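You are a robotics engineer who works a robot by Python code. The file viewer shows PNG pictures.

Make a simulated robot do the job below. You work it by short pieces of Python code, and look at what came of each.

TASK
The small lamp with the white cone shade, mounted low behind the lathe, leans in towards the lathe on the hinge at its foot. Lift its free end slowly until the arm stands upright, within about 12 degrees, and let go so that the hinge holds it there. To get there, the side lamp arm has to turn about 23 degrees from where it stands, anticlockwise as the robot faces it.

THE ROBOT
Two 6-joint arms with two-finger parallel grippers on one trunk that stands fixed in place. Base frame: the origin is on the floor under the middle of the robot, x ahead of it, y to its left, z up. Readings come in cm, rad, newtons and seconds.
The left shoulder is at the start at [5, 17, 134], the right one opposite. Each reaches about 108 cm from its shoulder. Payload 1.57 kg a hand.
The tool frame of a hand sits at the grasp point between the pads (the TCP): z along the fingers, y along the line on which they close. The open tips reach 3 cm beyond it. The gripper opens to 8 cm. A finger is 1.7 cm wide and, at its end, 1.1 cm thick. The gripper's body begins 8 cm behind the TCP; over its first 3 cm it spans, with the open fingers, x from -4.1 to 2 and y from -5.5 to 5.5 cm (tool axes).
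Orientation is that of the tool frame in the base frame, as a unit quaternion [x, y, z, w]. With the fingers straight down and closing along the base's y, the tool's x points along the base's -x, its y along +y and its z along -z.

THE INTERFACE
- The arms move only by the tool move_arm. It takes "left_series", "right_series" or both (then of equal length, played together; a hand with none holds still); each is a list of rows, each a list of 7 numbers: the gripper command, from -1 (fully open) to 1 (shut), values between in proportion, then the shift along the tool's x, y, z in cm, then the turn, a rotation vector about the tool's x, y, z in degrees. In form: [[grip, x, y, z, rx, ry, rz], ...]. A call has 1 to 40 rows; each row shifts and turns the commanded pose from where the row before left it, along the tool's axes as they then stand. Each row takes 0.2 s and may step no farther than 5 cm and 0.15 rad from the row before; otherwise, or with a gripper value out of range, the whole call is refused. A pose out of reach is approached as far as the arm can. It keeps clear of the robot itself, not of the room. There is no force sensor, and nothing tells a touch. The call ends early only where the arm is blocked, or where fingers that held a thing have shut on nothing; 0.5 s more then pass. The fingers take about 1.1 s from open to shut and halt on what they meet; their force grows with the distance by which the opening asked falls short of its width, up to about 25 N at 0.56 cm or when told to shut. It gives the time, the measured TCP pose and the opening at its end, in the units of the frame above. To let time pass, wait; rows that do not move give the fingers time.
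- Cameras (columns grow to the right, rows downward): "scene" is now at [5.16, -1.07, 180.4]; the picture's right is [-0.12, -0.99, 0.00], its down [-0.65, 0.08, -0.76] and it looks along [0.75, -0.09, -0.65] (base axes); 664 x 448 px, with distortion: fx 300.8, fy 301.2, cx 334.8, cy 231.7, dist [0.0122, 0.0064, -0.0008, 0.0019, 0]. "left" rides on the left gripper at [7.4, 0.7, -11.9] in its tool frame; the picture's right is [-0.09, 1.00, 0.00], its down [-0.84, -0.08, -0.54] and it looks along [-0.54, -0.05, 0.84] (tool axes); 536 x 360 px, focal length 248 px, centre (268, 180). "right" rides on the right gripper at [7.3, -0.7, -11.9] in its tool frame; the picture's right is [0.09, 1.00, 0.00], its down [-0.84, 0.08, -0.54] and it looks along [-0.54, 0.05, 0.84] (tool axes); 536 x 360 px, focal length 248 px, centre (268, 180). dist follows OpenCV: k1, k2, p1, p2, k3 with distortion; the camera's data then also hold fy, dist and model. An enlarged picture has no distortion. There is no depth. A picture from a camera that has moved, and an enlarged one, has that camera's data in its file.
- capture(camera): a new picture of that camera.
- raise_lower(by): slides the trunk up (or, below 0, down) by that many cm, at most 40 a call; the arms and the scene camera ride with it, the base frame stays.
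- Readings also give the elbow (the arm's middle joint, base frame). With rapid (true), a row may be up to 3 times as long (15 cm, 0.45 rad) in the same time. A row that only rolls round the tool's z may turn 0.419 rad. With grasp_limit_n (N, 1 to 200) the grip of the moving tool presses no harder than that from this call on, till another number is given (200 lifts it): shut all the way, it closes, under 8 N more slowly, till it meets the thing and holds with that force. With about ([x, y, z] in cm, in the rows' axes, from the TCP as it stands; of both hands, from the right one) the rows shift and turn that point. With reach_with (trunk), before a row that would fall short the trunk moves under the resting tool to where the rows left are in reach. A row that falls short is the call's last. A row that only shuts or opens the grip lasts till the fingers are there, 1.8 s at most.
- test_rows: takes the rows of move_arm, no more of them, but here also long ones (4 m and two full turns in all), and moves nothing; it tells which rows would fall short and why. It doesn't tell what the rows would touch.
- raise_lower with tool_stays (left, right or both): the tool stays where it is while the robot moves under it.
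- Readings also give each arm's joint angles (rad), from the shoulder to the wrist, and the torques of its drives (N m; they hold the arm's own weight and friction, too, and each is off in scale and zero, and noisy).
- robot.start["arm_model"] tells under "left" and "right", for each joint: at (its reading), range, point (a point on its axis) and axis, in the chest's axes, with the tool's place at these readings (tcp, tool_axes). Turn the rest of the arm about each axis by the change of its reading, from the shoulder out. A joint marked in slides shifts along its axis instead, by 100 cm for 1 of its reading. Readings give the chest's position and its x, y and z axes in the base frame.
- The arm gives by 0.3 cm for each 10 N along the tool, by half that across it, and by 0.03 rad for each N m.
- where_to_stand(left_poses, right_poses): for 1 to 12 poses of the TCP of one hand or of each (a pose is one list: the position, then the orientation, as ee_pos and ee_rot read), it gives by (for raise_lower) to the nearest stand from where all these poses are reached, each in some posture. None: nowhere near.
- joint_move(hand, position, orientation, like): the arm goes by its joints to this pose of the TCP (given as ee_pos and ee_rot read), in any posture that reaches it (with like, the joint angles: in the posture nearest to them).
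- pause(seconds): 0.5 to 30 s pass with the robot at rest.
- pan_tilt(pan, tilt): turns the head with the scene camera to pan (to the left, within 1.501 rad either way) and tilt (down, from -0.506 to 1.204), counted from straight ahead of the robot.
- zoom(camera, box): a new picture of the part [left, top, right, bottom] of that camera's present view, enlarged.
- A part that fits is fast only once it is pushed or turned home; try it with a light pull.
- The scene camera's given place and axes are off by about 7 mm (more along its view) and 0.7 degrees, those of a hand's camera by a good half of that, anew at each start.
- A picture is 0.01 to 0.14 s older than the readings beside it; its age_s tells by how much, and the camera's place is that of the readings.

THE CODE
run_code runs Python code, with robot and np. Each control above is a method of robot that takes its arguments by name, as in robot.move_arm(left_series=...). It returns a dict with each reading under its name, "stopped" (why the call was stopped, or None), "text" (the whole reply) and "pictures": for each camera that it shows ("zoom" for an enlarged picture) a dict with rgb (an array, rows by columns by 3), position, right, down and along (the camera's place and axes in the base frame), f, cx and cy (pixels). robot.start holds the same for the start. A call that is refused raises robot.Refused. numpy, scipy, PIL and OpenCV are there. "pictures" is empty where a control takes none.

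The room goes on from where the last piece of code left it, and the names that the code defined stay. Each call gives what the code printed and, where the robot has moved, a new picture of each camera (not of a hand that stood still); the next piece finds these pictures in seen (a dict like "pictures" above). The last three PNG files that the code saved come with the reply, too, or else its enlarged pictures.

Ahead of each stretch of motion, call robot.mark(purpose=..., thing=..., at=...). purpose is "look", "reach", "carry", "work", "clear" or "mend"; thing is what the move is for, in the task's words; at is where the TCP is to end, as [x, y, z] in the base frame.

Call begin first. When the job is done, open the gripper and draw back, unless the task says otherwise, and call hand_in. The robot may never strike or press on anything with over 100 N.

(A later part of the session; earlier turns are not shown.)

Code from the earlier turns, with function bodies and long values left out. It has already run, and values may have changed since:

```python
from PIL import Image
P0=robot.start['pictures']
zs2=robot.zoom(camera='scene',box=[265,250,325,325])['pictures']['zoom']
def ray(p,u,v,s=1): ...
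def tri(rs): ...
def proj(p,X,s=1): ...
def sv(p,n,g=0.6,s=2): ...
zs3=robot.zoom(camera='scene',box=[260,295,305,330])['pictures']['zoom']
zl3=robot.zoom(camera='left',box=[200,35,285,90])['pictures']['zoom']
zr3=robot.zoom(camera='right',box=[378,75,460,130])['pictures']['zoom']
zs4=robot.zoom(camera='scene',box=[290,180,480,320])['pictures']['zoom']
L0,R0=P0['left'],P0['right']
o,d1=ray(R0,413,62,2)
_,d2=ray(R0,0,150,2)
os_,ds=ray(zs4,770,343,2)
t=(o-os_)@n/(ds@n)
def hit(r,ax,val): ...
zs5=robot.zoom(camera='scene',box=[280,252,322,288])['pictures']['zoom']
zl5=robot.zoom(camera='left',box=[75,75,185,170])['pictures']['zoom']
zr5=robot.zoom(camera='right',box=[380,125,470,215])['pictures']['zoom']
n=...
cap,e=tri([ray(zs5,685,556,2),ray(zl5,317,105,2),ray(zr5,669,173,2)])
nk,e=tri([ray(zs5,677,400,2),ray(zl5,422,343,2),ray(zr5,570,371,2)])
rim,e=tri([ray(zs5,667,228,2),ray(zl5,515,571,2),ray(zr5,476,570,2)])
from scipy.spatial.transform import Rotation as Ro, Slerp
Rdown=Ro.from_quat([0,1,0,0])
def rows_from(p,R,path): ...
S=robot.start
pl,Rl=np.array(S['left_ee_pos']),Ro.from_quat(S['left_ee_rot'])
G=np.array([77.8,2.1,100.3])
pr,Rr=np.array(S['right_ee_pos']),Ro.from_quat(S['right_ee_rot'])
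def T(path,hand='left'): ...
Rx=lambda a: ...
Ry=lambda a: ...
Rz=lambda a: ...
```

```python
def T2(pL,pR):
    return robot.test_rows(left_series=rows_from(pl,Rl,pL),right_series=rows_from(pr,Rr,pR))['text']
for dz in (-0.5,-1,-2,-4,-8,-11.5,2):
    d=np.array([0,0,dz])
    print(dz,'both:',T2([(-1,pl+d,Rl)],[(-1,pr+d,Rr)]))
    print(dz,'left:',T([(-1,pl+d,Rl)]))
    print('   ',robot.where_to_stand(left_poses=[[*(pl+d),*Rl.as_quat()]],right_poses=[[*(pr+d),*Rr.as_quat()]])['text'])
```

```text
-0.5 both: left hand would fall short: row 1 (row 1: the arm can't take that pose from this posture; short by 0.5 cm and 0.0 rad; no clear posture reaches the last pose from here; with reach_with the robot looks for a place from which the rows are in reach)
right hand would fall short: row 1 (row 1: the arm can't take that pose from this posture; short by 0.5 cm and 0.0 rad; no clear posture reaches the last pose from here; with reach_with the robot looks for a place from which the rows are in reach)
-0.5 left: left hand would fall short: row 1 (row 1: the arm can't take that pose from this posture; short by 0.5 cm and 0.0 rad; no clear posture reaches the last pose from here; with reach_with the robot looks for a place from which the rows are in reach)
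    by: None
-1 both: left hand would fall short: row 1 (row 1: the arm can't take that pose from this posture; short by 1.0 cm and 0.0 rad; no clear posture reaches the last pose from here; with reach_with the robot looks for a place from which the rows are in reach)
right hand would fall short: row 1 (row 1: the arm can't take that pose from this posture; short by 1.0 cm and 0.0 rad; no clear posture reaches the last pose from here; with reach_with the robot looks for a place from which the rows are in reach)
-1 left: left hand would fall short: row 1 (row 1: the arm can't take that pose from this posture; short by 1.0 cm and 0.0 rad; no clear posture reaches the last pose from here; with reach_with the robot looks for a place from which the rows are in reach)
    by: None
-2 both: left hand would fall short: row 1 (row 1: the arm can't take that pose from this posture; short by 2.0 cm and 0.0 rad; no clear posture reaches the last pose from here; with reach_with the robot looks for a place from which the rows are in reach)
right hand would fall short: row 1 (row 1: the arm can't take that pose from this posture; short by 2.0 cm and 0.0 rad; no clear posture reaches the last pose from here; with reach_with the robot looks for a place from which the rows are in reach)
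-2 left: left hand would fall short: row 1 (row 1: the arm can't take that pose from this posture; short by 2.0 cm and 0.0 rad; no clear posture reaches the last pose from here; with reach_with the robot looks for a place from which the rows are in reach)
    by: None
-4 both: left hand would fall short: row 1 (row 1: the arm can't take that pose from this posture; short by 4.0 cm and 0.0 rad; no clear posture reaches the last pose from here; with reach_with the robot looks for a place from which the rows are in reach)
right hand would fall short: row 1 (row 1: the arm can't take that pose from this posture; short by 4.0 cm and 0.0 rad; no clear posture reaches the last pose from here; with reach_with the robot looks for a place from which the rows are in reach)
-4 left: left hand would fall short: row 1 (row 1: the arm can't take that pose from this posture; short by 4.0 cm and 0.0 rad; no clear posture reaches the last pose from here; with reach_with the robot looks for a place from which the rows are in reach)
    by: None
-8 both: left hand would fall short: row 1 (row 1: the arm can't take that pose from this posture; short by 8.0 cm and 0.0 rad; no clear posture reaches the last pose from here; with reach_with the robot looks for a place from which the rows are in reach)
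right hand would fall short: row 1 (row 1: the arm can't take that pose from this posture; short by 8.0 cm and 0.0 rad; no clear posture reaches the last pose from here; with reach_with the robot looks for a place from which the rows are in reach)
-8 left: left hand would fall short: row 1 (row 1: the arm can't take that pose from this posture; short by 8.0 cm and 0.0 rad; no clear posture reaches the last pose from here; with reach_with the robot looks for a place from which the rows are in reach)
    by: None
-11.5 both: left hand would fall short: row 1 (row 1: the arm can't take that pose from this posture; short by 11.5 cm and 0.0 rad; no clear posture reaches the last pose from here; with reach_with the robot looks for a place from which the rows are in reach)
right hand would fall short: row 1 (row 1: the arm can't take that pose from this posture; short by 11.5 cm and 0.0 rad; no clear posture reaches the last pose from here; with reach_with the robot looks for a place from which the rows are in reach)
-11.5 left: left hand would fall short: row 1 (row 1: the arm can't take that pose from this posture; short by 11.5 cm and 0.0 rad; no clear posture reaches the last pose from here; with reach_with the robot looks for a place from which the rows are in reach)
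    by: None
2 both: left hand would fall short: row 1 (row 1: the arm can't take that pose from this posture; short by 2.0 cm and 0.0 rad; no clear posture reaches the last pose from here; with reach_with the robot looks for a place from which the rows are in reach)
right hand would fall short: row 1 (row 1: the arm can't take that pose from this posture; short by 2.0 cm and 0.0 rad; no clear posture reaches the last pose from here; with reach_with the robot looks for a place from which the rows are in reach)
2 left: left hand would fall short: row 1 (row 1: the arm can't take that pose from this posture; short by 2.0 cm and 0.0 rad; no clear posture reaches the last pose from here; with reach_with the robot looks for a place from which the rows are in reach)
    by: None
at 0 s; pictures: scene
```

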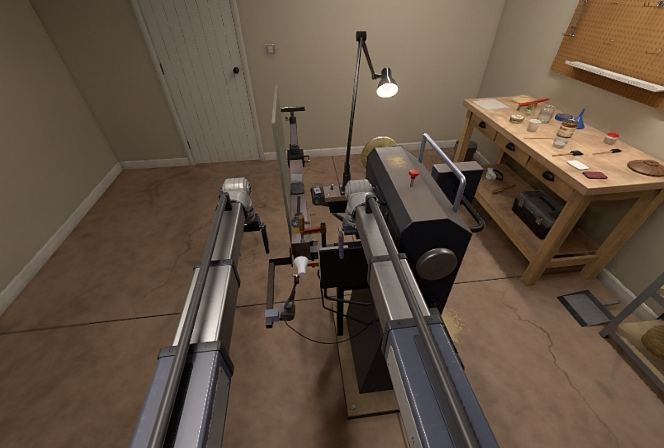

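```python
Ori=lambda roll,p:Rx(roll)*Ry(-p)*Rdown
ZS=111.84+22.0
def zt(zs,Q): return zs+22.0*Q.apply([0,0,1])[2]
sm=lambda s:s*s*(3-2*s)
G=np.array([77.3,2.08,100.35]);ROLL0,PIT0=5,25
N=10;app=[]
for i in range(1,N+1):
    s=sm(i/N);Q=Ori(ROLL0*s,PIT0*s);q=pl+(G-pl)*s;q[2]=zt(ZS,Q);app.append((-1,q,Q))
drop=app[-1][1][2]-G[2];print('drop',drop)
H=np.array([77.3,12.2,75.2])
def arc(G,H,zs,angs,roll0=ROLL0,g=1):
    out=[]
    for a in angs:
        q=H+Rx(-a).apply(G-H);roll=roll0-a
        p=np.degrees(np.arccos((zs-q[2])/22.0/np.cos(np.radians(roll))))
        out.append((g,q,Ori(roll,p)))
    return out
A=arc(G,H,ZS-drop,np.linspace(2,22,11))
for g,q,Q in A: print(q,Q.apply([0,0,1]))
print(T(app+[(g,q+[0,0,drop],Q) for g,q,Q in A]))
```

```text
drop 13.627101729726192
[ 77.3    2.96 100.69] [ 0.46  0.05 -0.89]
[ 77.3    3.86 100.99] [ 0.49  0.02 -0.87]
[ 77.3    4.76 101.27] [ 0.51 -0.02 -0.86]
[ 77.3    5.68 101.51] [ 0.52 -0.04 -0.85]
[ 77.3    6.6  101.73] [ 0.54 -0.07 -0.84]
[ 77.3    7.53 101.9 ] [ 0.54 -0.1  -0.83]
[ 77.3    8.46 102.05] [ 0.55 -0.13 -0.83]
[ 77.3    9.4  102.17] [ 0.55 -0.16 -0.82]
[ 77.3   10.35 102.25] [ 0.55 -0.19 -0.82]
[ 77.3   11.29 102.29] [ 0.54 -0.22 -0.81]
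[ 77.3   12.24 102.31] [ 0.53 -0.25 -0.81]
every row is in reach
at 0 s; pictures: scene
```

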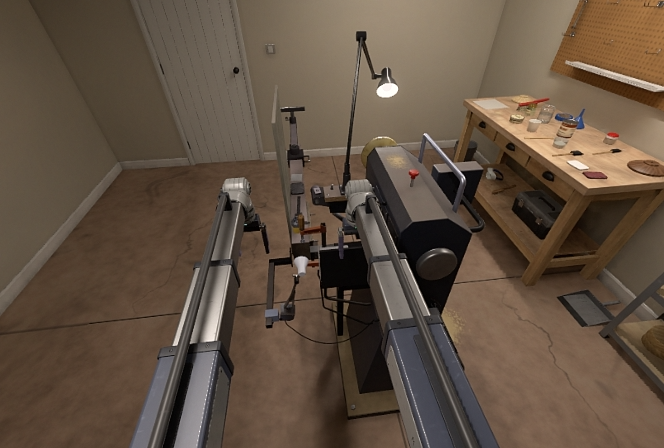

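```python
robot.mark(purpose='reach',thing='free end of the side lamp arm (white cone shade)',at=[float(v) for v in G])
r=robot.move_arm(left_series=rows_from(pl,Rl,app));print(r['text'])
```

```text
time: 2.4
left_ee_pos: [77.17, 1.99, 113.95]
left_ee_rot: [0.009, 0.975, 0.043, 0.218]
left_grip_width: 8.01
left_joint angles: [-0.26, 0.0, 0.11, 0.138, -0.202, -1.168, 0.283]
left_joint torques: [-0.22, 0.04, 0.23, 0.35, -0.25, 0.43, 0.03]
left_elbow: [57.91, 2.88, 134.02]
right_ee_pos: [73.66, -16.04, 111.76]
right_ee_rot: [-0.001, 1.0, 0.0, -0.001]
right_grip_width: 7.99
right_joint angles: [-0.014, 0.0, 0.127, 0.159, 0.0, -1.571, 0.014]
right_joint torques: [0.25, 0.0, 0.3, 0.0, 0.02, -0.02, -0.01]
right_elbow: [63.63, -16.38, 134.08]
left joints allow a turn about the tool's z of: [3.142, -2.618]
trunk travel left (down, up): [-84.5, 12.5]
chest position: [0.03, 0.02, 133.85]
chest axes: [[1.0, 0.0, -0.0007], [0.0, 1.0, 0.0002], [0.0007, -0.0002, 1.0]]
head pan, tilt: [-0.119, 0.71]
at 2 s; pictures: scene, left
```

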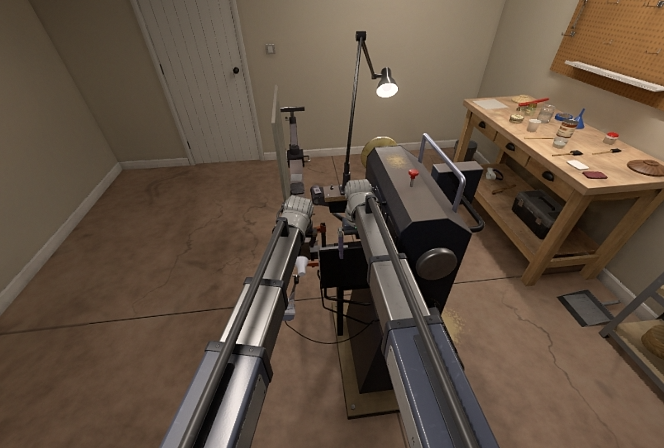

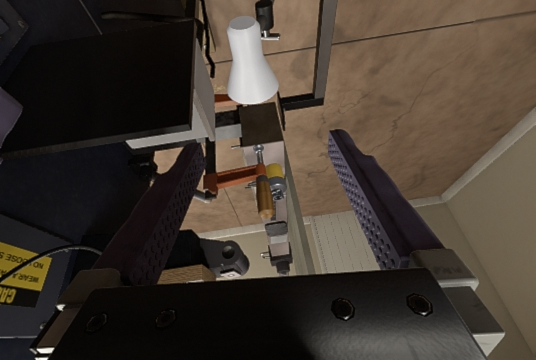

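```python
L1=seen['left']
z1=robot.zoom(camera='left',box=[170,0,330,150])['pictures']['zoom']
import cv2
a=cv2.resize(z1['rgb'],None,fx=2,fy=2,interpolation=cv2.INTER_CUBIC)
for X in (cap,nk,rim,[76.85,4.3,94.95],[82.9,-4.6,104]):
    u=proj(z1,X,2);print(u);cv2.circle(a,(int(u[0]),int(u[1])),4,(255,0,0),-1)
Image.fromarray(a).save('e.png')
print('plate top',*tri([ray(zs4,247,448,2),ray(L0,97,354,2),ray(L1,192,123)]))
```

```text
[520.29 138.45]
[545.43 301.37]
[567.16 447.37]
[616.69  37.36]
[263.41 644.11]
plate top [ 82.72  -4.57 103.72] [0.96 0.24 0.73]
at 2 s; pictures: e.png
```

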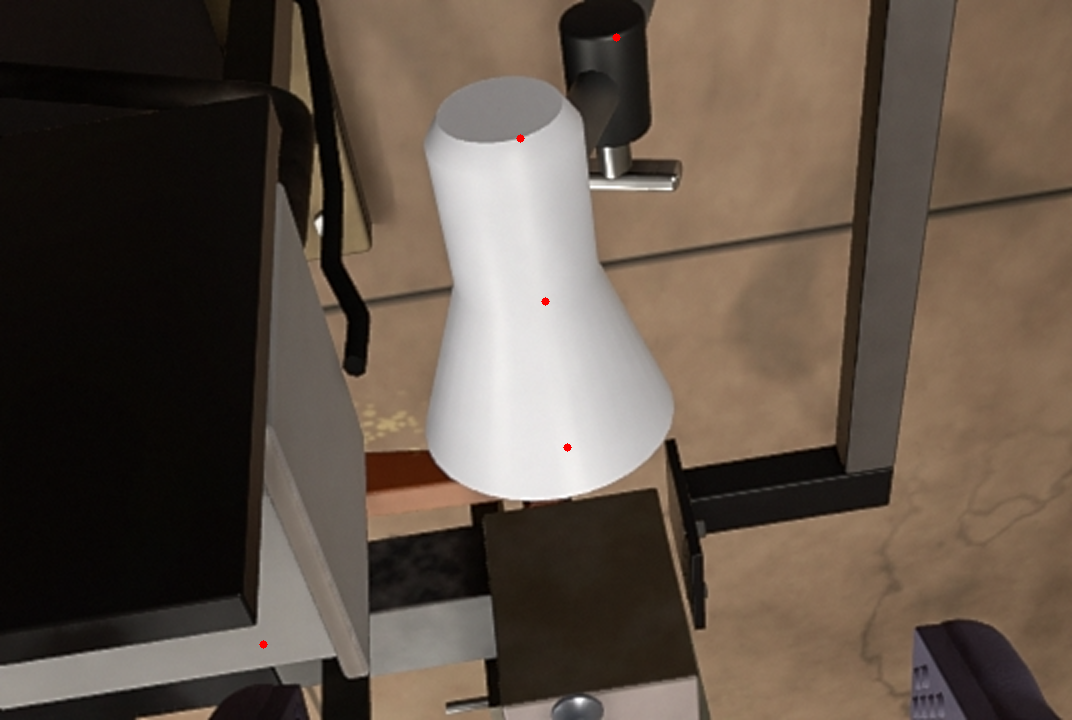

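```python
from scipy.optimize import least_squares
obs=[] # name, cam, pic, u, v, s
def add(n,*l):
    for c,p,u,v,s in l: obs.append((n,c,p,u,v,s))
add('cap',(0,zs5,685,556,2),(1,zl5,317,105,2),(2,zr5,669,173,2),(1,z1,499,109,2))
add('elbow',(0,zs5,553,762,2),(1,zl5,708,81,2),(2,zr5,569,97,2),(1,z1,602,18,2))
add('pin',(0,zs3,618,630,2),(1,zl3,490,161,2),(2,zr3,504,207,2))
add('bolt',(0,zs3,811,378,2),(1,zl3,217,333,2),(2,zr3,368,358,2))
add('blue',(0,zs3,207,562,2),(1,zl3,930,172,2),(2,zr3,977,317,2))
add('bluefar',(0,zs3,217,382,2),(1,zl3,950,440,2),(2,zr3,872,547,2))
add('plate',(0,zs4,247,448,2),(1,L0,97,354,2),(1,z1,241,595,2))
add('platebot',(0,zs4,261,691,2),(2,R0,651,271,2),(1,z1,269,96,2))
add('clamp',(0,zs4,139,390,2),(2,R0,695,510,2),(1,L0,375,460,2),(1,z1,577,710,2))
add('railfar',(0,zs2,356,110,2),(1,L0,565,396,2),(1,z1,889,504,2))
add('T+',(0,zs5,452,588,2),(1,zl5,853,291,2),(1,z1,677,175,2))
def corr(p,e):
    M=np.array([p['right'],p['down'],p['along']]).T
    M2=M@Ro.from_rotvec(e[3:]).as_matrix()
    q=dict(p);q['position']=p['position']+M@e[:3];q['right'],q['down'],q['along']=M2.T;return q
def BA():
    names=list(dict.fromkeys(o[0] for o in obs))
    x0=np.concatenate([np.zeros(18)]+[tri([ray(*o[2:]) for o in obs if o[0]==n])[0] for n in names])
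    sig=np.array([.4,.4,.7,.008,.008,.008]+[.25,.25,.35,.005,.005,.005]*2)
    def res(x):
        out=[x[:18]/sig]
        for n,c,p,u,v,s in obs:
            i=18+3*names.index(n)
            out.append((proj(corr(p,x[6*c:6*c+6]),x[i:i+3],s)-[u,v])/(s*p['f'])/0.003)
        return np.concatenate(out)
    so=least_squares(res,x0)
    return so.x[:18].reshape(3,6),{n:so.x[18+3*i:21+3*i] for i,n in enumerate(names)},so.cost
E,X,c=BA();print(c);print(E*[1,1,1,57,57,57])
for n in X: print(n,X[n])
for y in(-4,4):
  for x in (.7,-.7): print(proj(L0,pl+Rl.apply([x,y,3]),2),proj(corr(L0,E[1]),pl+Rl.apply([x,y,3]),2))
```

```text
13.253848172848778
[[ 0.02  0.17  0.26 -0.34  0.17  0.24]
 [ 0.07  0.11  0.46  0.01  0.03  0.15]
 [ 0.05 -0.07  0.98 -0.07 -0.21  0.03]]
cap [76.13  1.88 99.5 ]
elbow [77.26  4.18 94.  ]
pin [75.68 12.27 73.84]
bolt [77.05  8.82 77.95]
blue [76.2  18.35 75.92]
bluefar [79.51 18.36 76.03]
plate [ 83.13  -4.96 102.66]
platebot [83.26 -5.1  81.21]
clamp [101.46   0.99  91.84]
railfar [107.65  17.78  76.41]
T+ [80.43  5.54 94.38]
[415.61 296.01] [409.49 291.07]
[424.82 332.92] [419.31 329.24]
[661.39 274.63] [662.47 268.28]
[659.63 313.43] [660.68 308.48]
at 2 s; pictures: none, as the robot has not moved
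```

```python
robot.mark(purpose='reach',thing='free end of the side lamp arm (white cone shade)',at=[77.2,2.0,99.95])
r=robot.raise_lower(by=-14.0);print(r['text'])
```

```text
time: 4.6
left_ee_pos: [77.26, 2.09, 99.92]
left_ee_rot: [0.009, 0.975, 0.042, 0.218]
left_grip_width: 8.01
left_joint angles: [-0.26, 0.0, 0.112, 0.138, -0.202, -1.169, 0.283]
left_joint torques: [-0.04, 0.0, 0.17, 0.31, -0.14, 0.35, -0.04]
left_elbow: [57.86, 2.99, 119.93]
right_ee_pos: [73.77, -16.15, 97.86]
right_ee_rot: [0.0, 1.0, 0.0, -0.001]
right_grip_width: 7.99
right_joint angles: [-0.012, 0.0, 0.127, 0.159, 0.0, -1.571, 0.012]
right_joint torques: [0.27, -0.02, -0.22, -0.04, 0.01, 0.0, 0.0]
right_elbow: [63.61, -16.3, 120.2]
trunk travel left (down, up): [-70.5, 26.5]
chest position: [-0.0, -0.09, 119.95]
chest axes: [[1.0, 0.0, -0.0006], [0.0, 1.0, 0.0002], [0.0006, -0.0002, 1.0]]
head pan, tilt: [-0.119, 0.71]
at 5 s; pictures: scene, right, left
```

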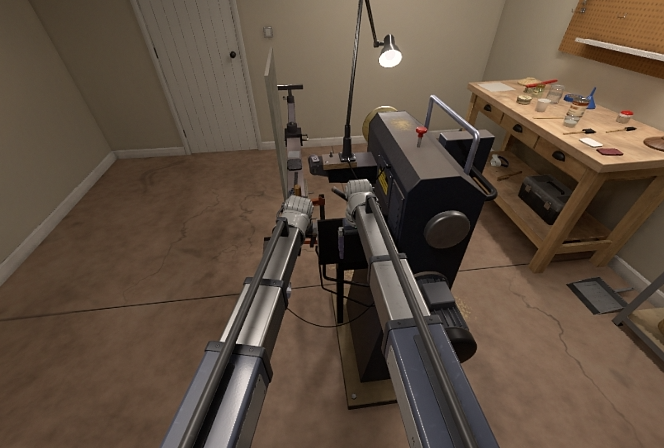

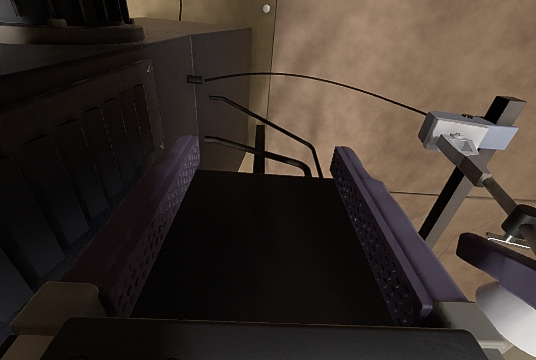

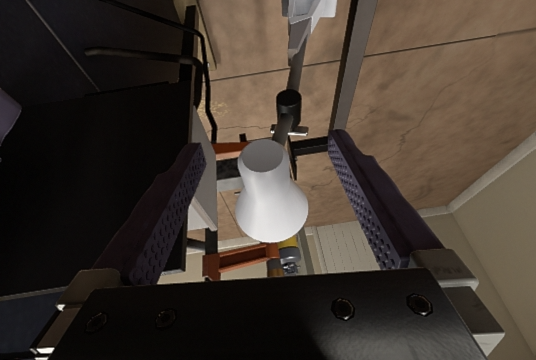

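```python
L2,R2=seen['left'],seen['right']
z2=robot.zoom(camera='left',box=[200,70,350,250])['pictures']['zoom'];sv(z2,'f_l.png',0.8)
zr6=robot.zoom(camera='right',box=[410,85,536,190])['pictures']['zoom'];sv(zr6,'f_r.png',0.7)
for n in('cap','elbow','T+'):print(n,proj(corr(z2,E[1]),X[n],2))
for n in('pin','bolt','blue','bluefar'):print(n,proj(corr(zr6,E[2]),X[n],2))
```

```text
cap [487.74 350.55]
elbow [591.94 112.79]
T+ [666.44 247.25]
pin [580.9  212.82]
bolt [514.08 334.58]
blue [922.53 298.02]
bluefar [830.08 447.51]
at 5 s; pictures: f_l.png, f_r.png
```

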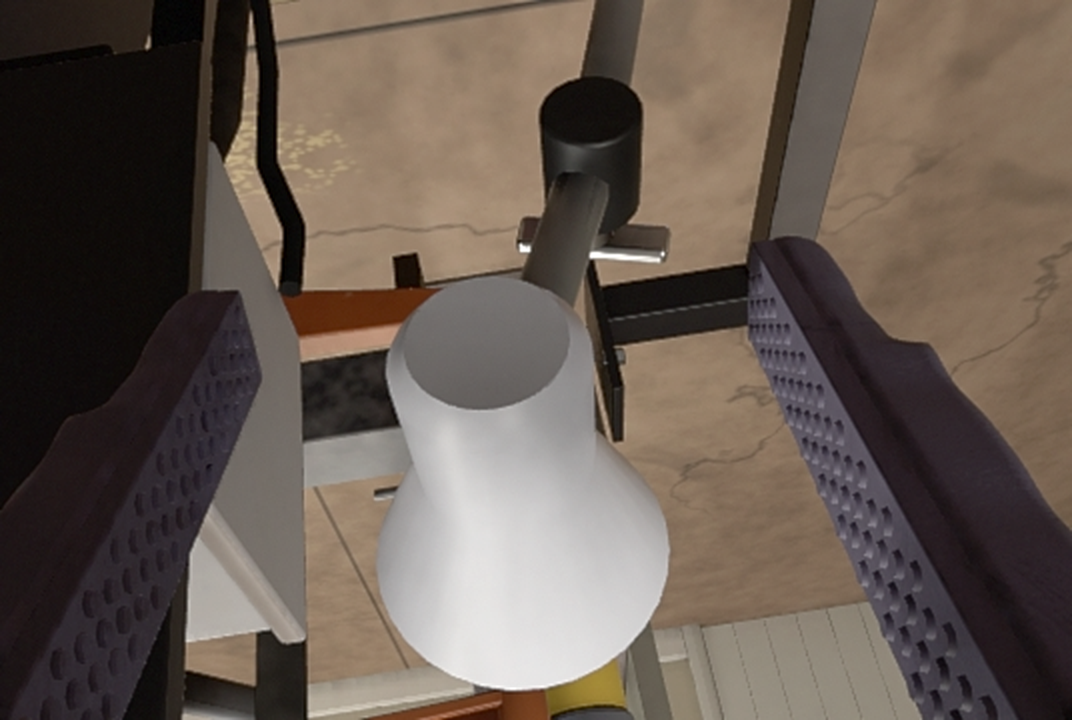

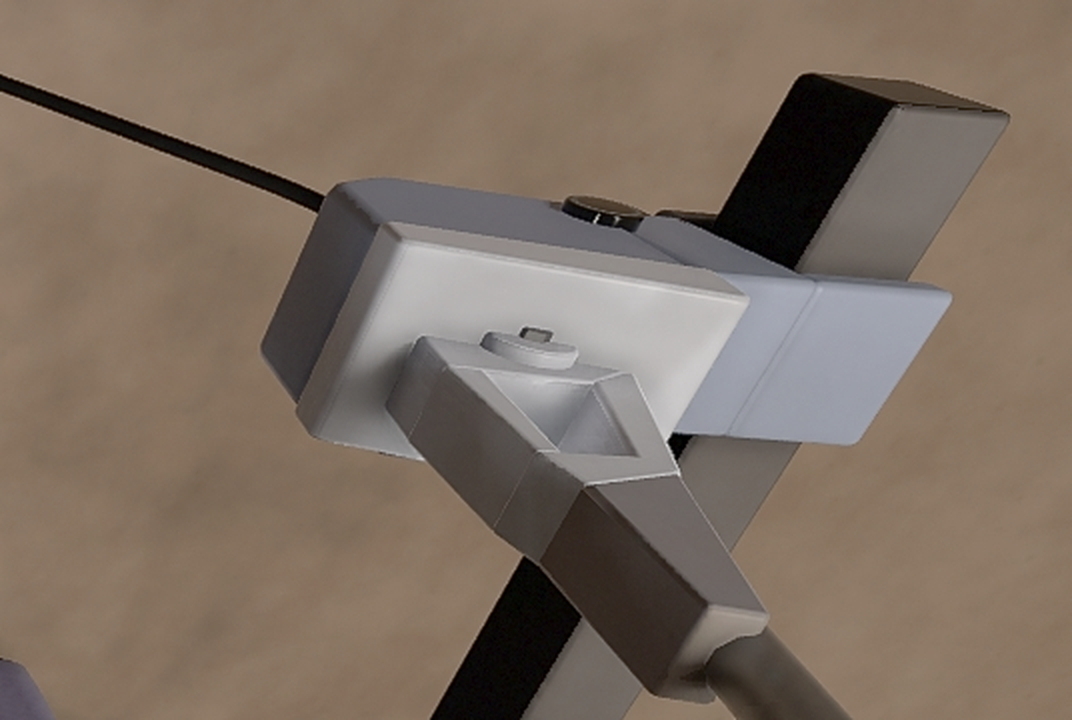

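```python
add('cap',(1,z2,486,343,2));add('elbow',(1,z2,590,110,2));add('T+',(1,z2,667,245,2))
add('pin',(2,zr6,603,206,2));add('bolt',(2,zr6,537,331,2));add('blue',(2,zr6,950,293,2));add('bluefar',(2,zr6,855,443,2))
E,X,c=BA();print(c);print(E*[1,1,1,57,57,57])
for n in X: print(n,X[n])
robot.mark(purpose='reach',thing='free end of the side lamp arm (white cone shade)',at=[77.26,2.09,99.92])
r=robot.move_arm(left_series=[[1,0,0,0,0,0,0]],grasp_limit_n=10);print(r['text'])
```

```text
21.27299711984246
[[ 0.01  0.17  0.44 -0.38  0.16  0.34]
 [ 0.11  0.19  0.51  0.34 -0.03  0.12]
 [ 0.04 -0.11  1.32  0.23  0.11  0.38]]
cap [76.09  1.9  99.44]
elbow [77.18  4.2  94.  ]
pin [75.42 12.33 74.34]
bolt [76.81  8.91 78.35]
blue [75.96 18.33 76.46]
bluefar [79.23 18.35 76.52]
plate [ 83.09  -4.93 102.62]
platebot [82.94 -5.01 81.56]
clamp [101.3    1.02  91.71]
railfar [107.4   17.78  76.32]
T+ [80.34  5.57 94.37]
time: 8.0
left_ee_pos: [77.3, 2.08, 99.89]
left_ee_rot: [0.009, 0.976, 0.043, 0.216]
left_grip_width: 2.8
left_joint angles: [-0.26, 0.0, 0.112, 0.14, -0.202, -1.171, 0.281]
left_joint torques: [0.75, 0.01, -0.01, 0.1, -0.32, 0.27, -0.04]
left_elbow: [58.24, 2.8, 119.83]
right_ee_pos: [73.78, -16.15, 97.85]
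right_ee_rot: [0.0, 1.0, 0.0, -0.001]
right_grip_width: 7.99
right_joint angles: [-0.012, 0.0, 0.127, 0.159, 0.0, -1.571, 0.012]
right_joint torques: [0.19, -0.01, 0.12, -0.2, 0.01, -0.05, -0.01]
right_elbow: [63.61, -16.3, 120.2]
left joints allow a turn about the tool's z of: [3.142, -2.618]
trunk travel left (down, up): [-70.5, 26.5]
chest position: [0.01, -0.11, 119.95]
chest axes: [[1.0, 0.0, -0.0007], [0.0, 1.0, 0.0003], [0.0007, -0.0003, 1.0]]
head pan, tilt: [-0.119, 0.71]
at 8 s; pictures: scene, left
```

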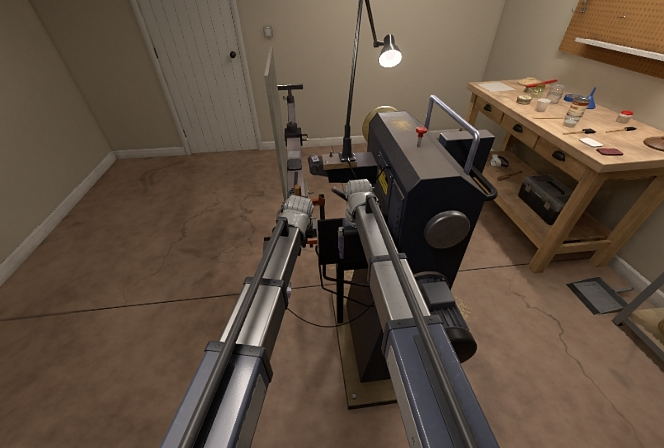

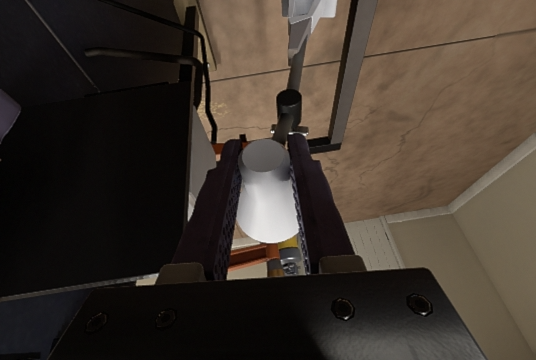

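```python
G=np.array([77.3,2.08,99.92]);Q0=Ori(5,25);zs_=G[2]-22*Q0.apply([0,0,1])[2]
H=np.array([77.3,12.33,74.6])
A1=arc(G,H,zs_,[9*sm(i/16)*0.5+9*i/16*0.5 for i in range(1,17)])
rows=rows_from(G,Q0,A1)
t=robot.test_rows(left_series=rows)['text'];print(t)
if t.startswith('every'):
    robot.mark(purpose='work',thing='side lamp arm',at=[float(v) for v in A1[-1][1]])
    r=robot.move_arm(left_series=rows);print(r['text']);print(A1[-1][1])
    zr7=robot.zoom(camera='right',box=[410,85,536,190])['pictures']['zoom'];sv(zr7,'g_r.png',0.7)
```

```text
every row is in reach
time: 11.6
left_ee_pos: [77.29, 6.1, 101.23]
left_ee_rot: [-0.01, 0.961, -0.033, 0.275]
left_grip_width: 2.79
left_joint angles: [-0.157, 0.0, 0.093, 0.12, -0.03, -1.009, 0.185]
left_joint torques: [0.77, 0.03, 2.63, 3.18, -0.37, 2.27, 0.03]
left_elbow: [55.45, 8.91, 120.14]
right_ee_pos: [73.82, -16.13, 97.82]
right_ee_rot: [-0.001, 1.0, 0.0, -0.001]
right_grip_width: 7.99
right_joint angles: [-0.012, 0.0, 0.127, 0.159, 0.0, -1.571, 0.012]
right_joint torques: [0.22, -0.04, 0.14, -0.1, 0.0, -0.02, -0.01]
right_elbow: [63.61, -16.3, 120.2]
left joints allow a turn about the tool's z of: [3.142, -2.793]
trunk travel left (down, up): [-70.5, 26.5]
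chest position: [0.05, -0.08, 119.94]
chest axes: [[1.0, 0.0, -0.0011], [0.0, 1.0, 0.0001], [0.0011, -0.0001, 1.0]]
head pan, tilt: [-0.119, 0.71]
[ 77.3    6.17 101.21]
at 12 s; pictures: scene, left, g_r.png
```

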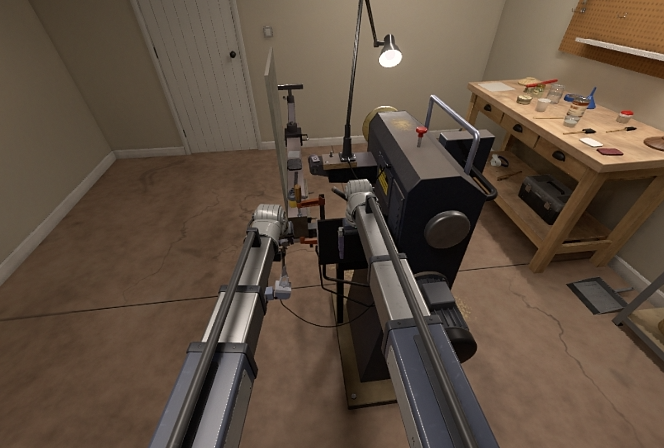

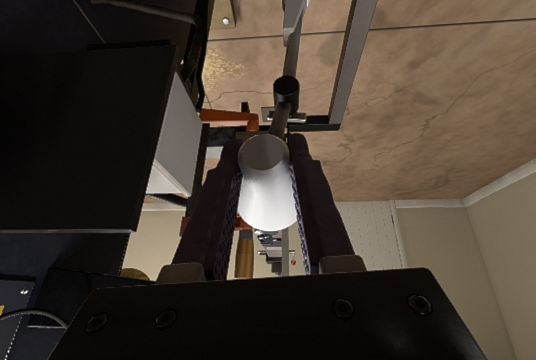

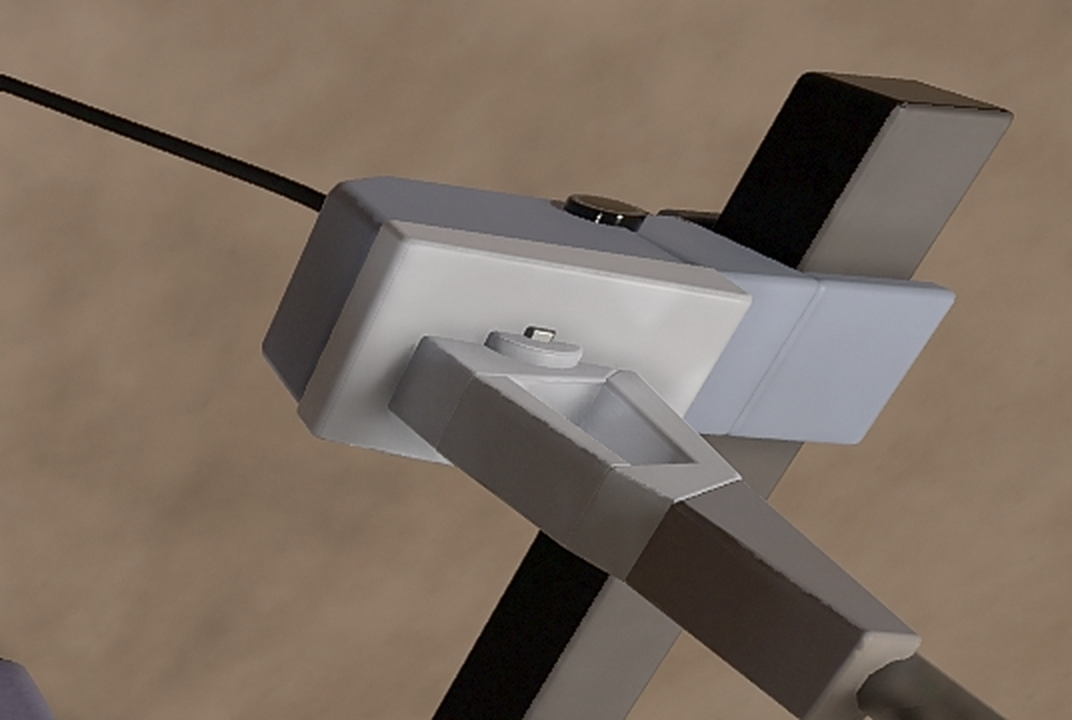

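```python
B=X['bolt']
ang=lambda q,B=B:np.degrees(np.arctan2(B[1]-q[1],q[2]-B[2]))
for xx in (77.1,77.3,77.5):
  b0=hit(ray(corr(zr6,E[2]),537,331,2),0,B[0]);b1=hit(ray(corr(zr7,E[2]),540,330,2),0,B[0])
  for (u0,v0),(u1,v1) in (((767,616),(920,640)),((709,606),(864,632))):
    a=hit(ray(corr(zr6,E[2]),u0,v0,2),0,xx);b=hit(ray(corr(zr7,E[2]),u1,v1,2),0,xx)
    print(xx,a,b,np.linalg.norm((a-B)[1:]).round(2),np.linalg.norm((b-B)[1:]).round(2),ang(a)-ang(b))
L3=seen['left']
for n,uv in(('cap',(263,152)),('elbow',(286,86))):
    q=hit(ray(corr(L3,E[1]),*uv),0,X[n][0]);print(n,q,ang(X[n]),ang(X[n])-ang(q))
```

```text
77.1 [77.1   5.37 88.71] [77.1  7.2 89.1] 10.94 10.88 9.810964607507591
77.1 [77.1   4.66 88.54] [77.1   6.49 88.99] 11.04 10.91 9.800165867447882
77.3 [77.3   5.81 88.32] [77.3   7.67 88.71] 10.44 10.43 10.476358141304035
77.3 [77.3   5.08 88.15] [77.3   6.95 88.6 ] 10.52 10.44 10.493164417969995
77.5 [77.5   6.24 87.93] [77.5   8.14 88.33] 9.94 10.01 11.178495033691377
77.5 [77.5   5.5  87.76] [77.5   7.4  88.22] 10.0 9.98 11.23691624088841
cap [ 76.09   6.11 100.51] 18.378250334213064 11.190918411639725
elbow [77.18  7.34 94.92] 16.7561878427051 11.366405174580887
at 12 s; pictures: none, as the robot has not moved
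```

```python
_,G1,Q1=A1[-1];HB=np.array([77.3,B[1],B[2]])
A2=[];n=20
for i in range(1,n+1):
    a=11.8*(0.5*sm(i/n)+0.5*i/n)
    q=HB+Rx(-a).apply(G1-HB);q[2]-=0.15*min(1,i/4);roll=-4-a
    p=np.degrees(np.arccos((zs_-q[2])/22/np.cos(np.radians(roll))))
    A2.append((1,q,Ori(roll,p)))
print(q,roll,p)
rows=rows_from(G1,Q1,A2)
t=robot.test_rows(left_series=rows)['text'];print(t)
if t.startswith('every'):
    robot.mark(purpose='work',thing='side lamp arm',at=[float(v) for v in A2[-1][1]])
    r=robot.move_arm(left_series=rows);print(r['text'])
    zr8=robot.zoom(camera='right',box=[410,85,536,190])['pictures']['zoom'];sv(zr8,'h_r.png',0.7)
    zs8=robot.zoom(camera='scene',box=[225,215,325,315])['pictures']['zoom'];sv(zs8,'h_s.png',0.7)
```

```text
[ 77.3   10.9  101.14] -15.8 28.270022687137732
every row is in reach
time: 15.8
left_ee_pos: [77.13, 10.77, 101.35]
left_ee_rot: [-0.033, 0.96, -0.131, 0.246]
left_grip_width: 2.8
left_joint angles: [-0.016, 0.0, 0.094, 0.122, 0.264, -1.065, 0.017]
left_joint torques: [0.99, -0.01, -1.46, -1.15, -0.35, -0.75, -0.2]
left_elbow: [56.82, 16.21, 119.78]
right_ee_pos: [73.72, -16.14, 97.9]
right_ee_rot: [-0.001, 1.0, 0.0, 0.0]
right_grip_width: 7.99
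right_joint angles: [-0.012, 0.0, 0.127, 0.159, 0.0, -1.571, 0.012]
right_joint torques: [0.21, -0.01, -0.21, 0.06, 0.01, -0.02, -0.01]
right_elbow: [63.61, -16.3, 120.2]
left joints allow a turn about the tool's z of: [2.967, -2.967]
trunk travel left (down, up): [-70.5, 26.5]
chest position: [0.02, -0.1, 119.8]
chest axes: [[1.0, 0.0, -0.0001], [0.0, 1.0, 0.0002], [0.0001, -0.0002, 1.0]]
head pan, tilt: [-0.119, 0.71]
at 16 s; pictures: scene, left, h_r.png, h_s.png
```

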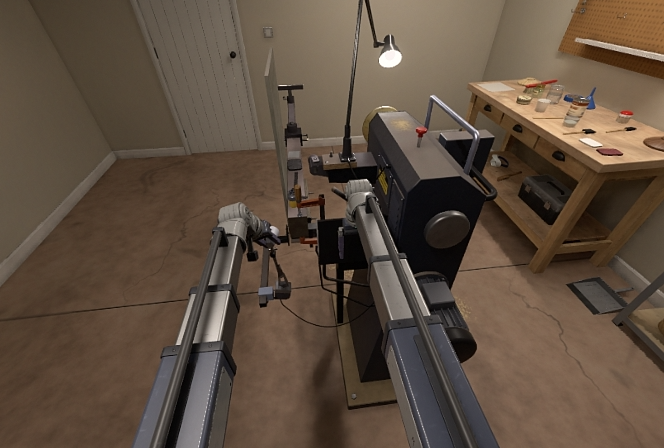

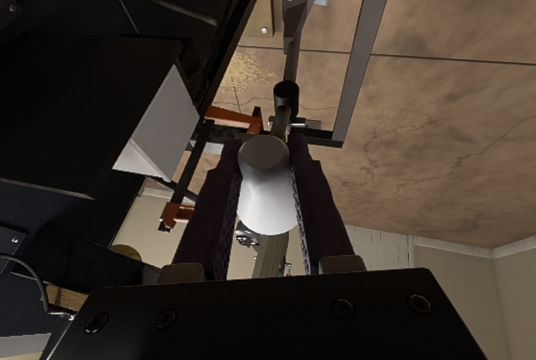

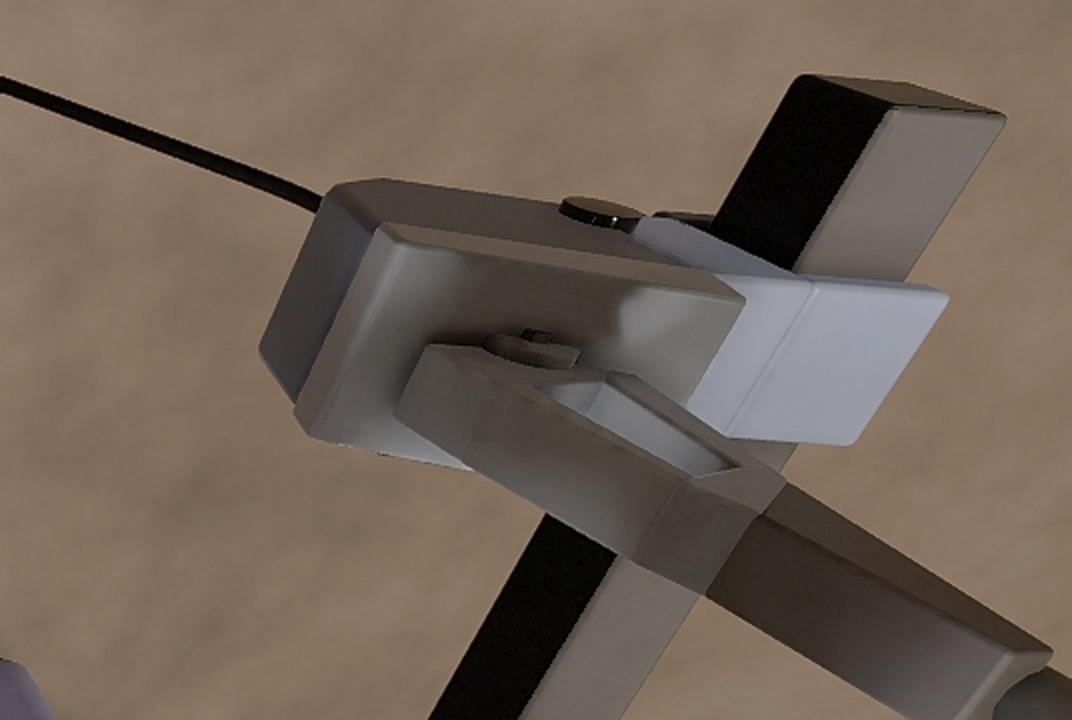

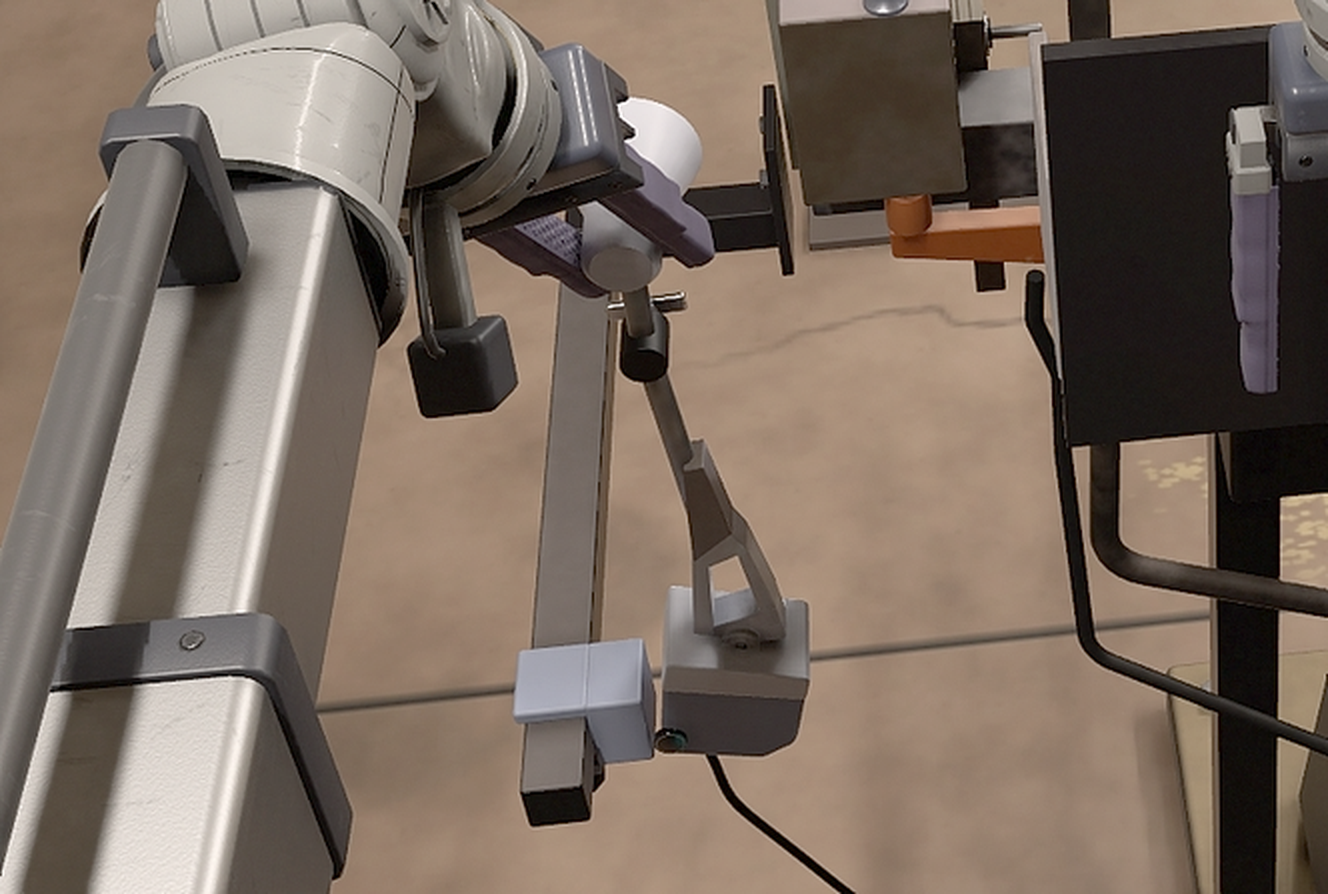

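```python
L4=seen['left'];W={}
for n,uv,us in(('cap',(263,154),(619,269)),('elbow',(286,91),(646,364))):
    q=hit(ray(corr(L4,E[1]),*uv),0,X[n][0]);q2,e=tri([ray(corr(L4,E[1]),*uv),ray(corr(zs8,E[0]),*us,2)]);W[n]=q
    print(n,q,q2,e,'turn',ang(X[n])-ang(q),ang(X[n])-ang(q2),'lean from bolt',ang(q))
print('rod lean',ang(W['cap'],W['elbow']))
_,G2,Q2=A2[-1]
RET=[];n=8
for i in range(1,n+1):
    s=sm(i/n);Q=Ori(-15.8*(1-s*s),28.27+8*s);q=G2+np.array([-14*s,5*s**3,0]);q[2]=zt(zs_,Q);RET.append((-1,q,Q));print(q)
rows=[[-1,0,0,0,0,0,0]]+rows_from(G2,Q2,RET)
print(robot.test_rows(left_series=rows)['text'])
```

```text
cap [ 76.09  10.76 100.75] [ 75.84  10.79 100.84] [0.07 0.07] turn 23.1176406157001 23.156646054128796 lean from bolt -4.739390281487037
elbow [77.18 10.81 94.95] [77.53 10.73 94.42] [0.1 0.1] turn 23.27817841952062 23.21368500437118 lean from bolt -6.521990576815524
rod lean 0.40256085209305686
[ 76.7  10.9 101.2]
[ 75.11  10.92 101.33]
[ 72.87  11.06 101.46]
[ 70.3   11.52 101.58]
[ 67.73  12.5  101.69]
[ 65.49  13.9  101.82]
[ 63.9   15.28 101.97]
[ 63.3   15.9  102.05]
every row is in reach
at 16 s; pictures: scene
```

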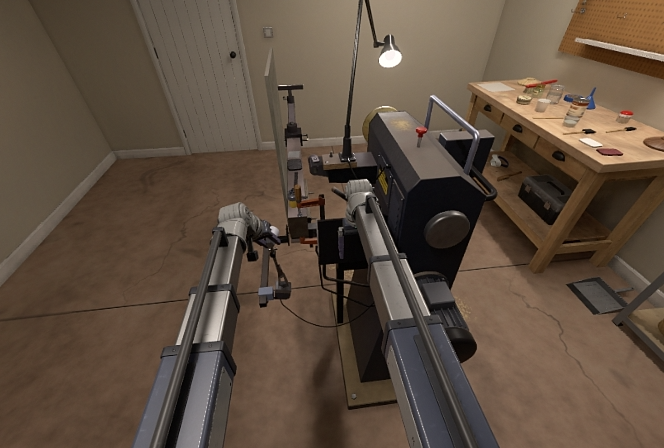

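```python
robot.mark(purpose='clear',thing='side lamp arm',at=[float(v) for v in RET[-1][1]])
r=robot.move_arm(left_series=rows[:1]);print(r['text'])
```

```text
time: 17.6
left_ee_pos: [77.26, 10.9, 101.25]
left_ee_rot: [-0.031, 0.961, -0.132, 0.243]
left_grip_width: 7.99
left_joint angles: [-0.016, 0.0, 0.094, 0.122, 0.265, -1.07, 0.012]
left_joint torques: [-0.38, 0.02, -0.19, 0.01, 0.14, 0.51, 0.05]
left_elbow: [56.82, 16.21, 119.78]
right_ee_pos: [73.78, -16.13, 97.85]
right_ee_rot: [0.0, 1.0, 0.0, -0.001]
right_grip_width: 7.99
right_joint angles: [-0.012, 0.0, 0.127, 0.159, 0.0, -1.571, 0.012]
right_joint torques: [0.06, -0.01, 0.27, 0.29, 0.0, -0.02, -0.01]
right_elbow: [63.61, -16.3, 120.2]
left joints allow a turn about the tool's z of: [2.967, -2.967]
trunk travel left (down, up): [-70.5, 26.5]
chest position: [0.06, -0.03, 119.81]
chest axes: [[1.0, 0.0, -0.0007], [0.0, 1.0, 0.0], [0.0007, 0.0, 1.0]]
head pan, tilt: [-0.119, 0.71]
at 18 s; pictures: scene, left
```

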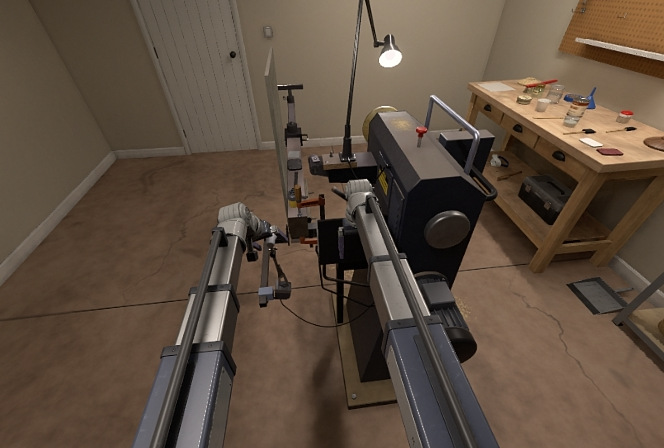

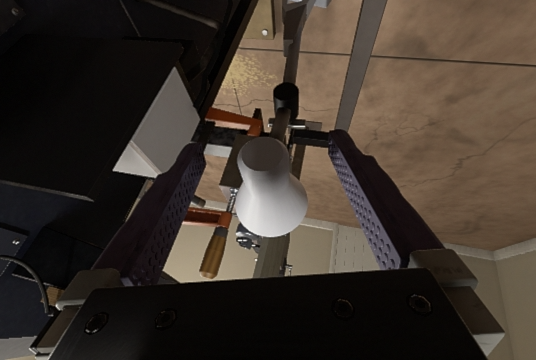

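```python
robot.mark(purpose='clear',thing='side lamp arm',at=[float(v) for v in RET[-1][1]])
r=robot.move_arm(left_series=rows[1:]);print(r['stopped'],r['left_ee_pos'],r['time'])
zs9=robot.zoom(camera='scene',box=[225,215,325,315])['pictures']['zoom'];sv(zs9,'i_s.png',0.7)
for n in W: print(n,'expected',proj(corr(zs9,E[0]),W[n],2))
```

```text
None [63.18, 15.87, 102.13] 19.6
cap expected [619.28 264.02]
elbow expected [641.95 358.04]
at 20 s; pictures: scene, left, i_s.png
```

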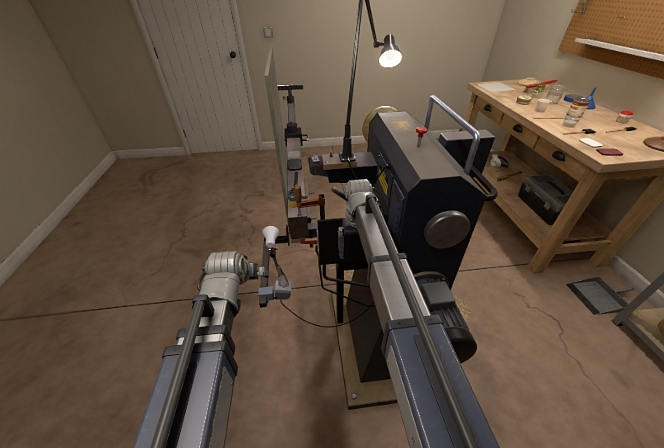

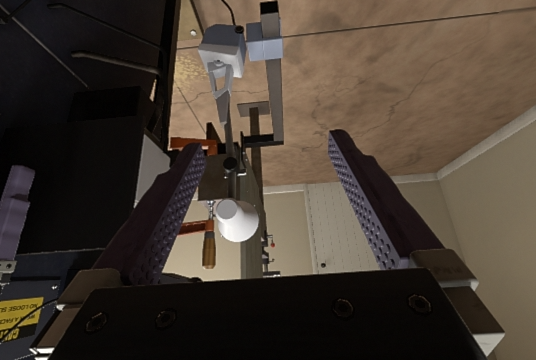

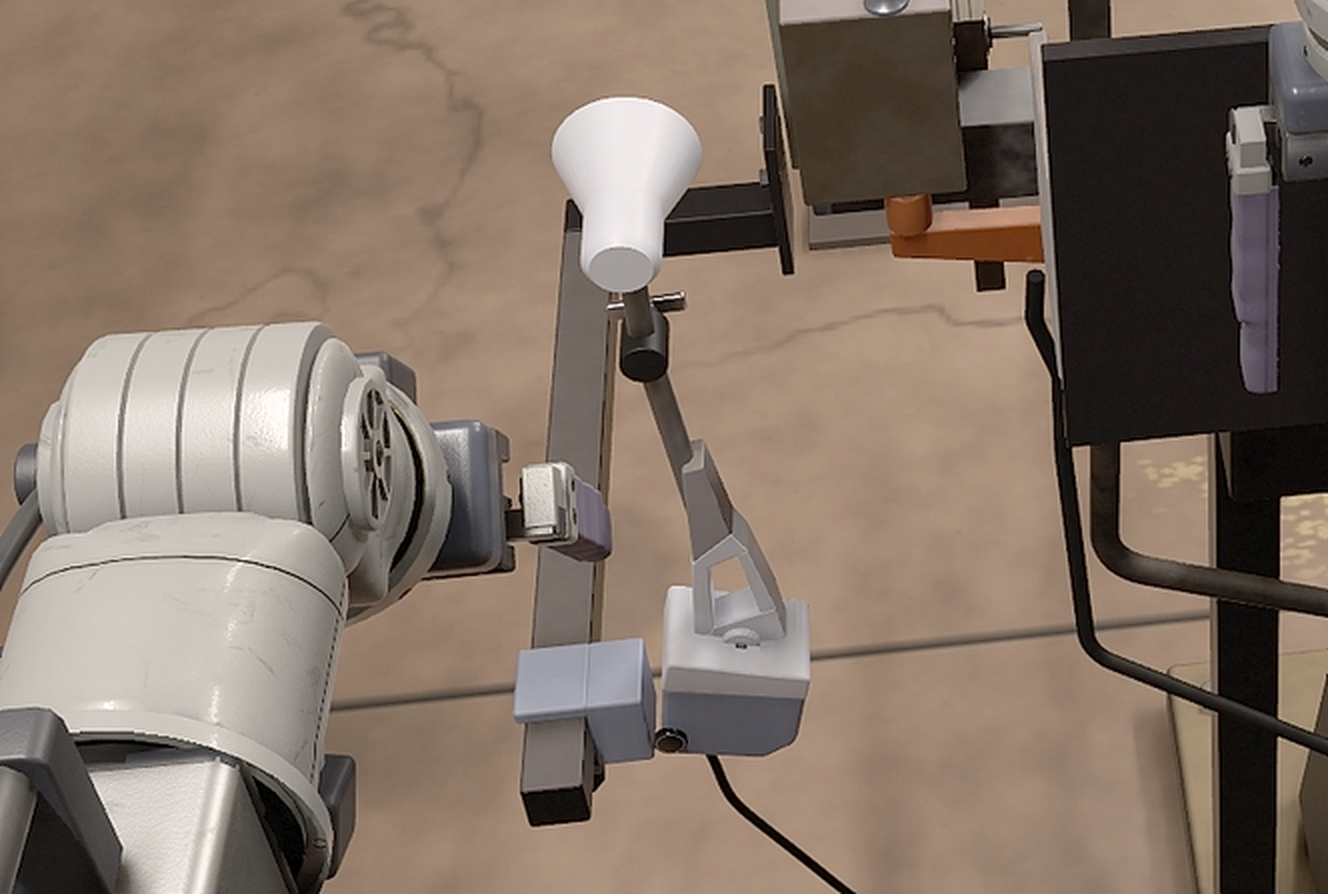

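Request:
hand_in()

```text
Handed in.
```

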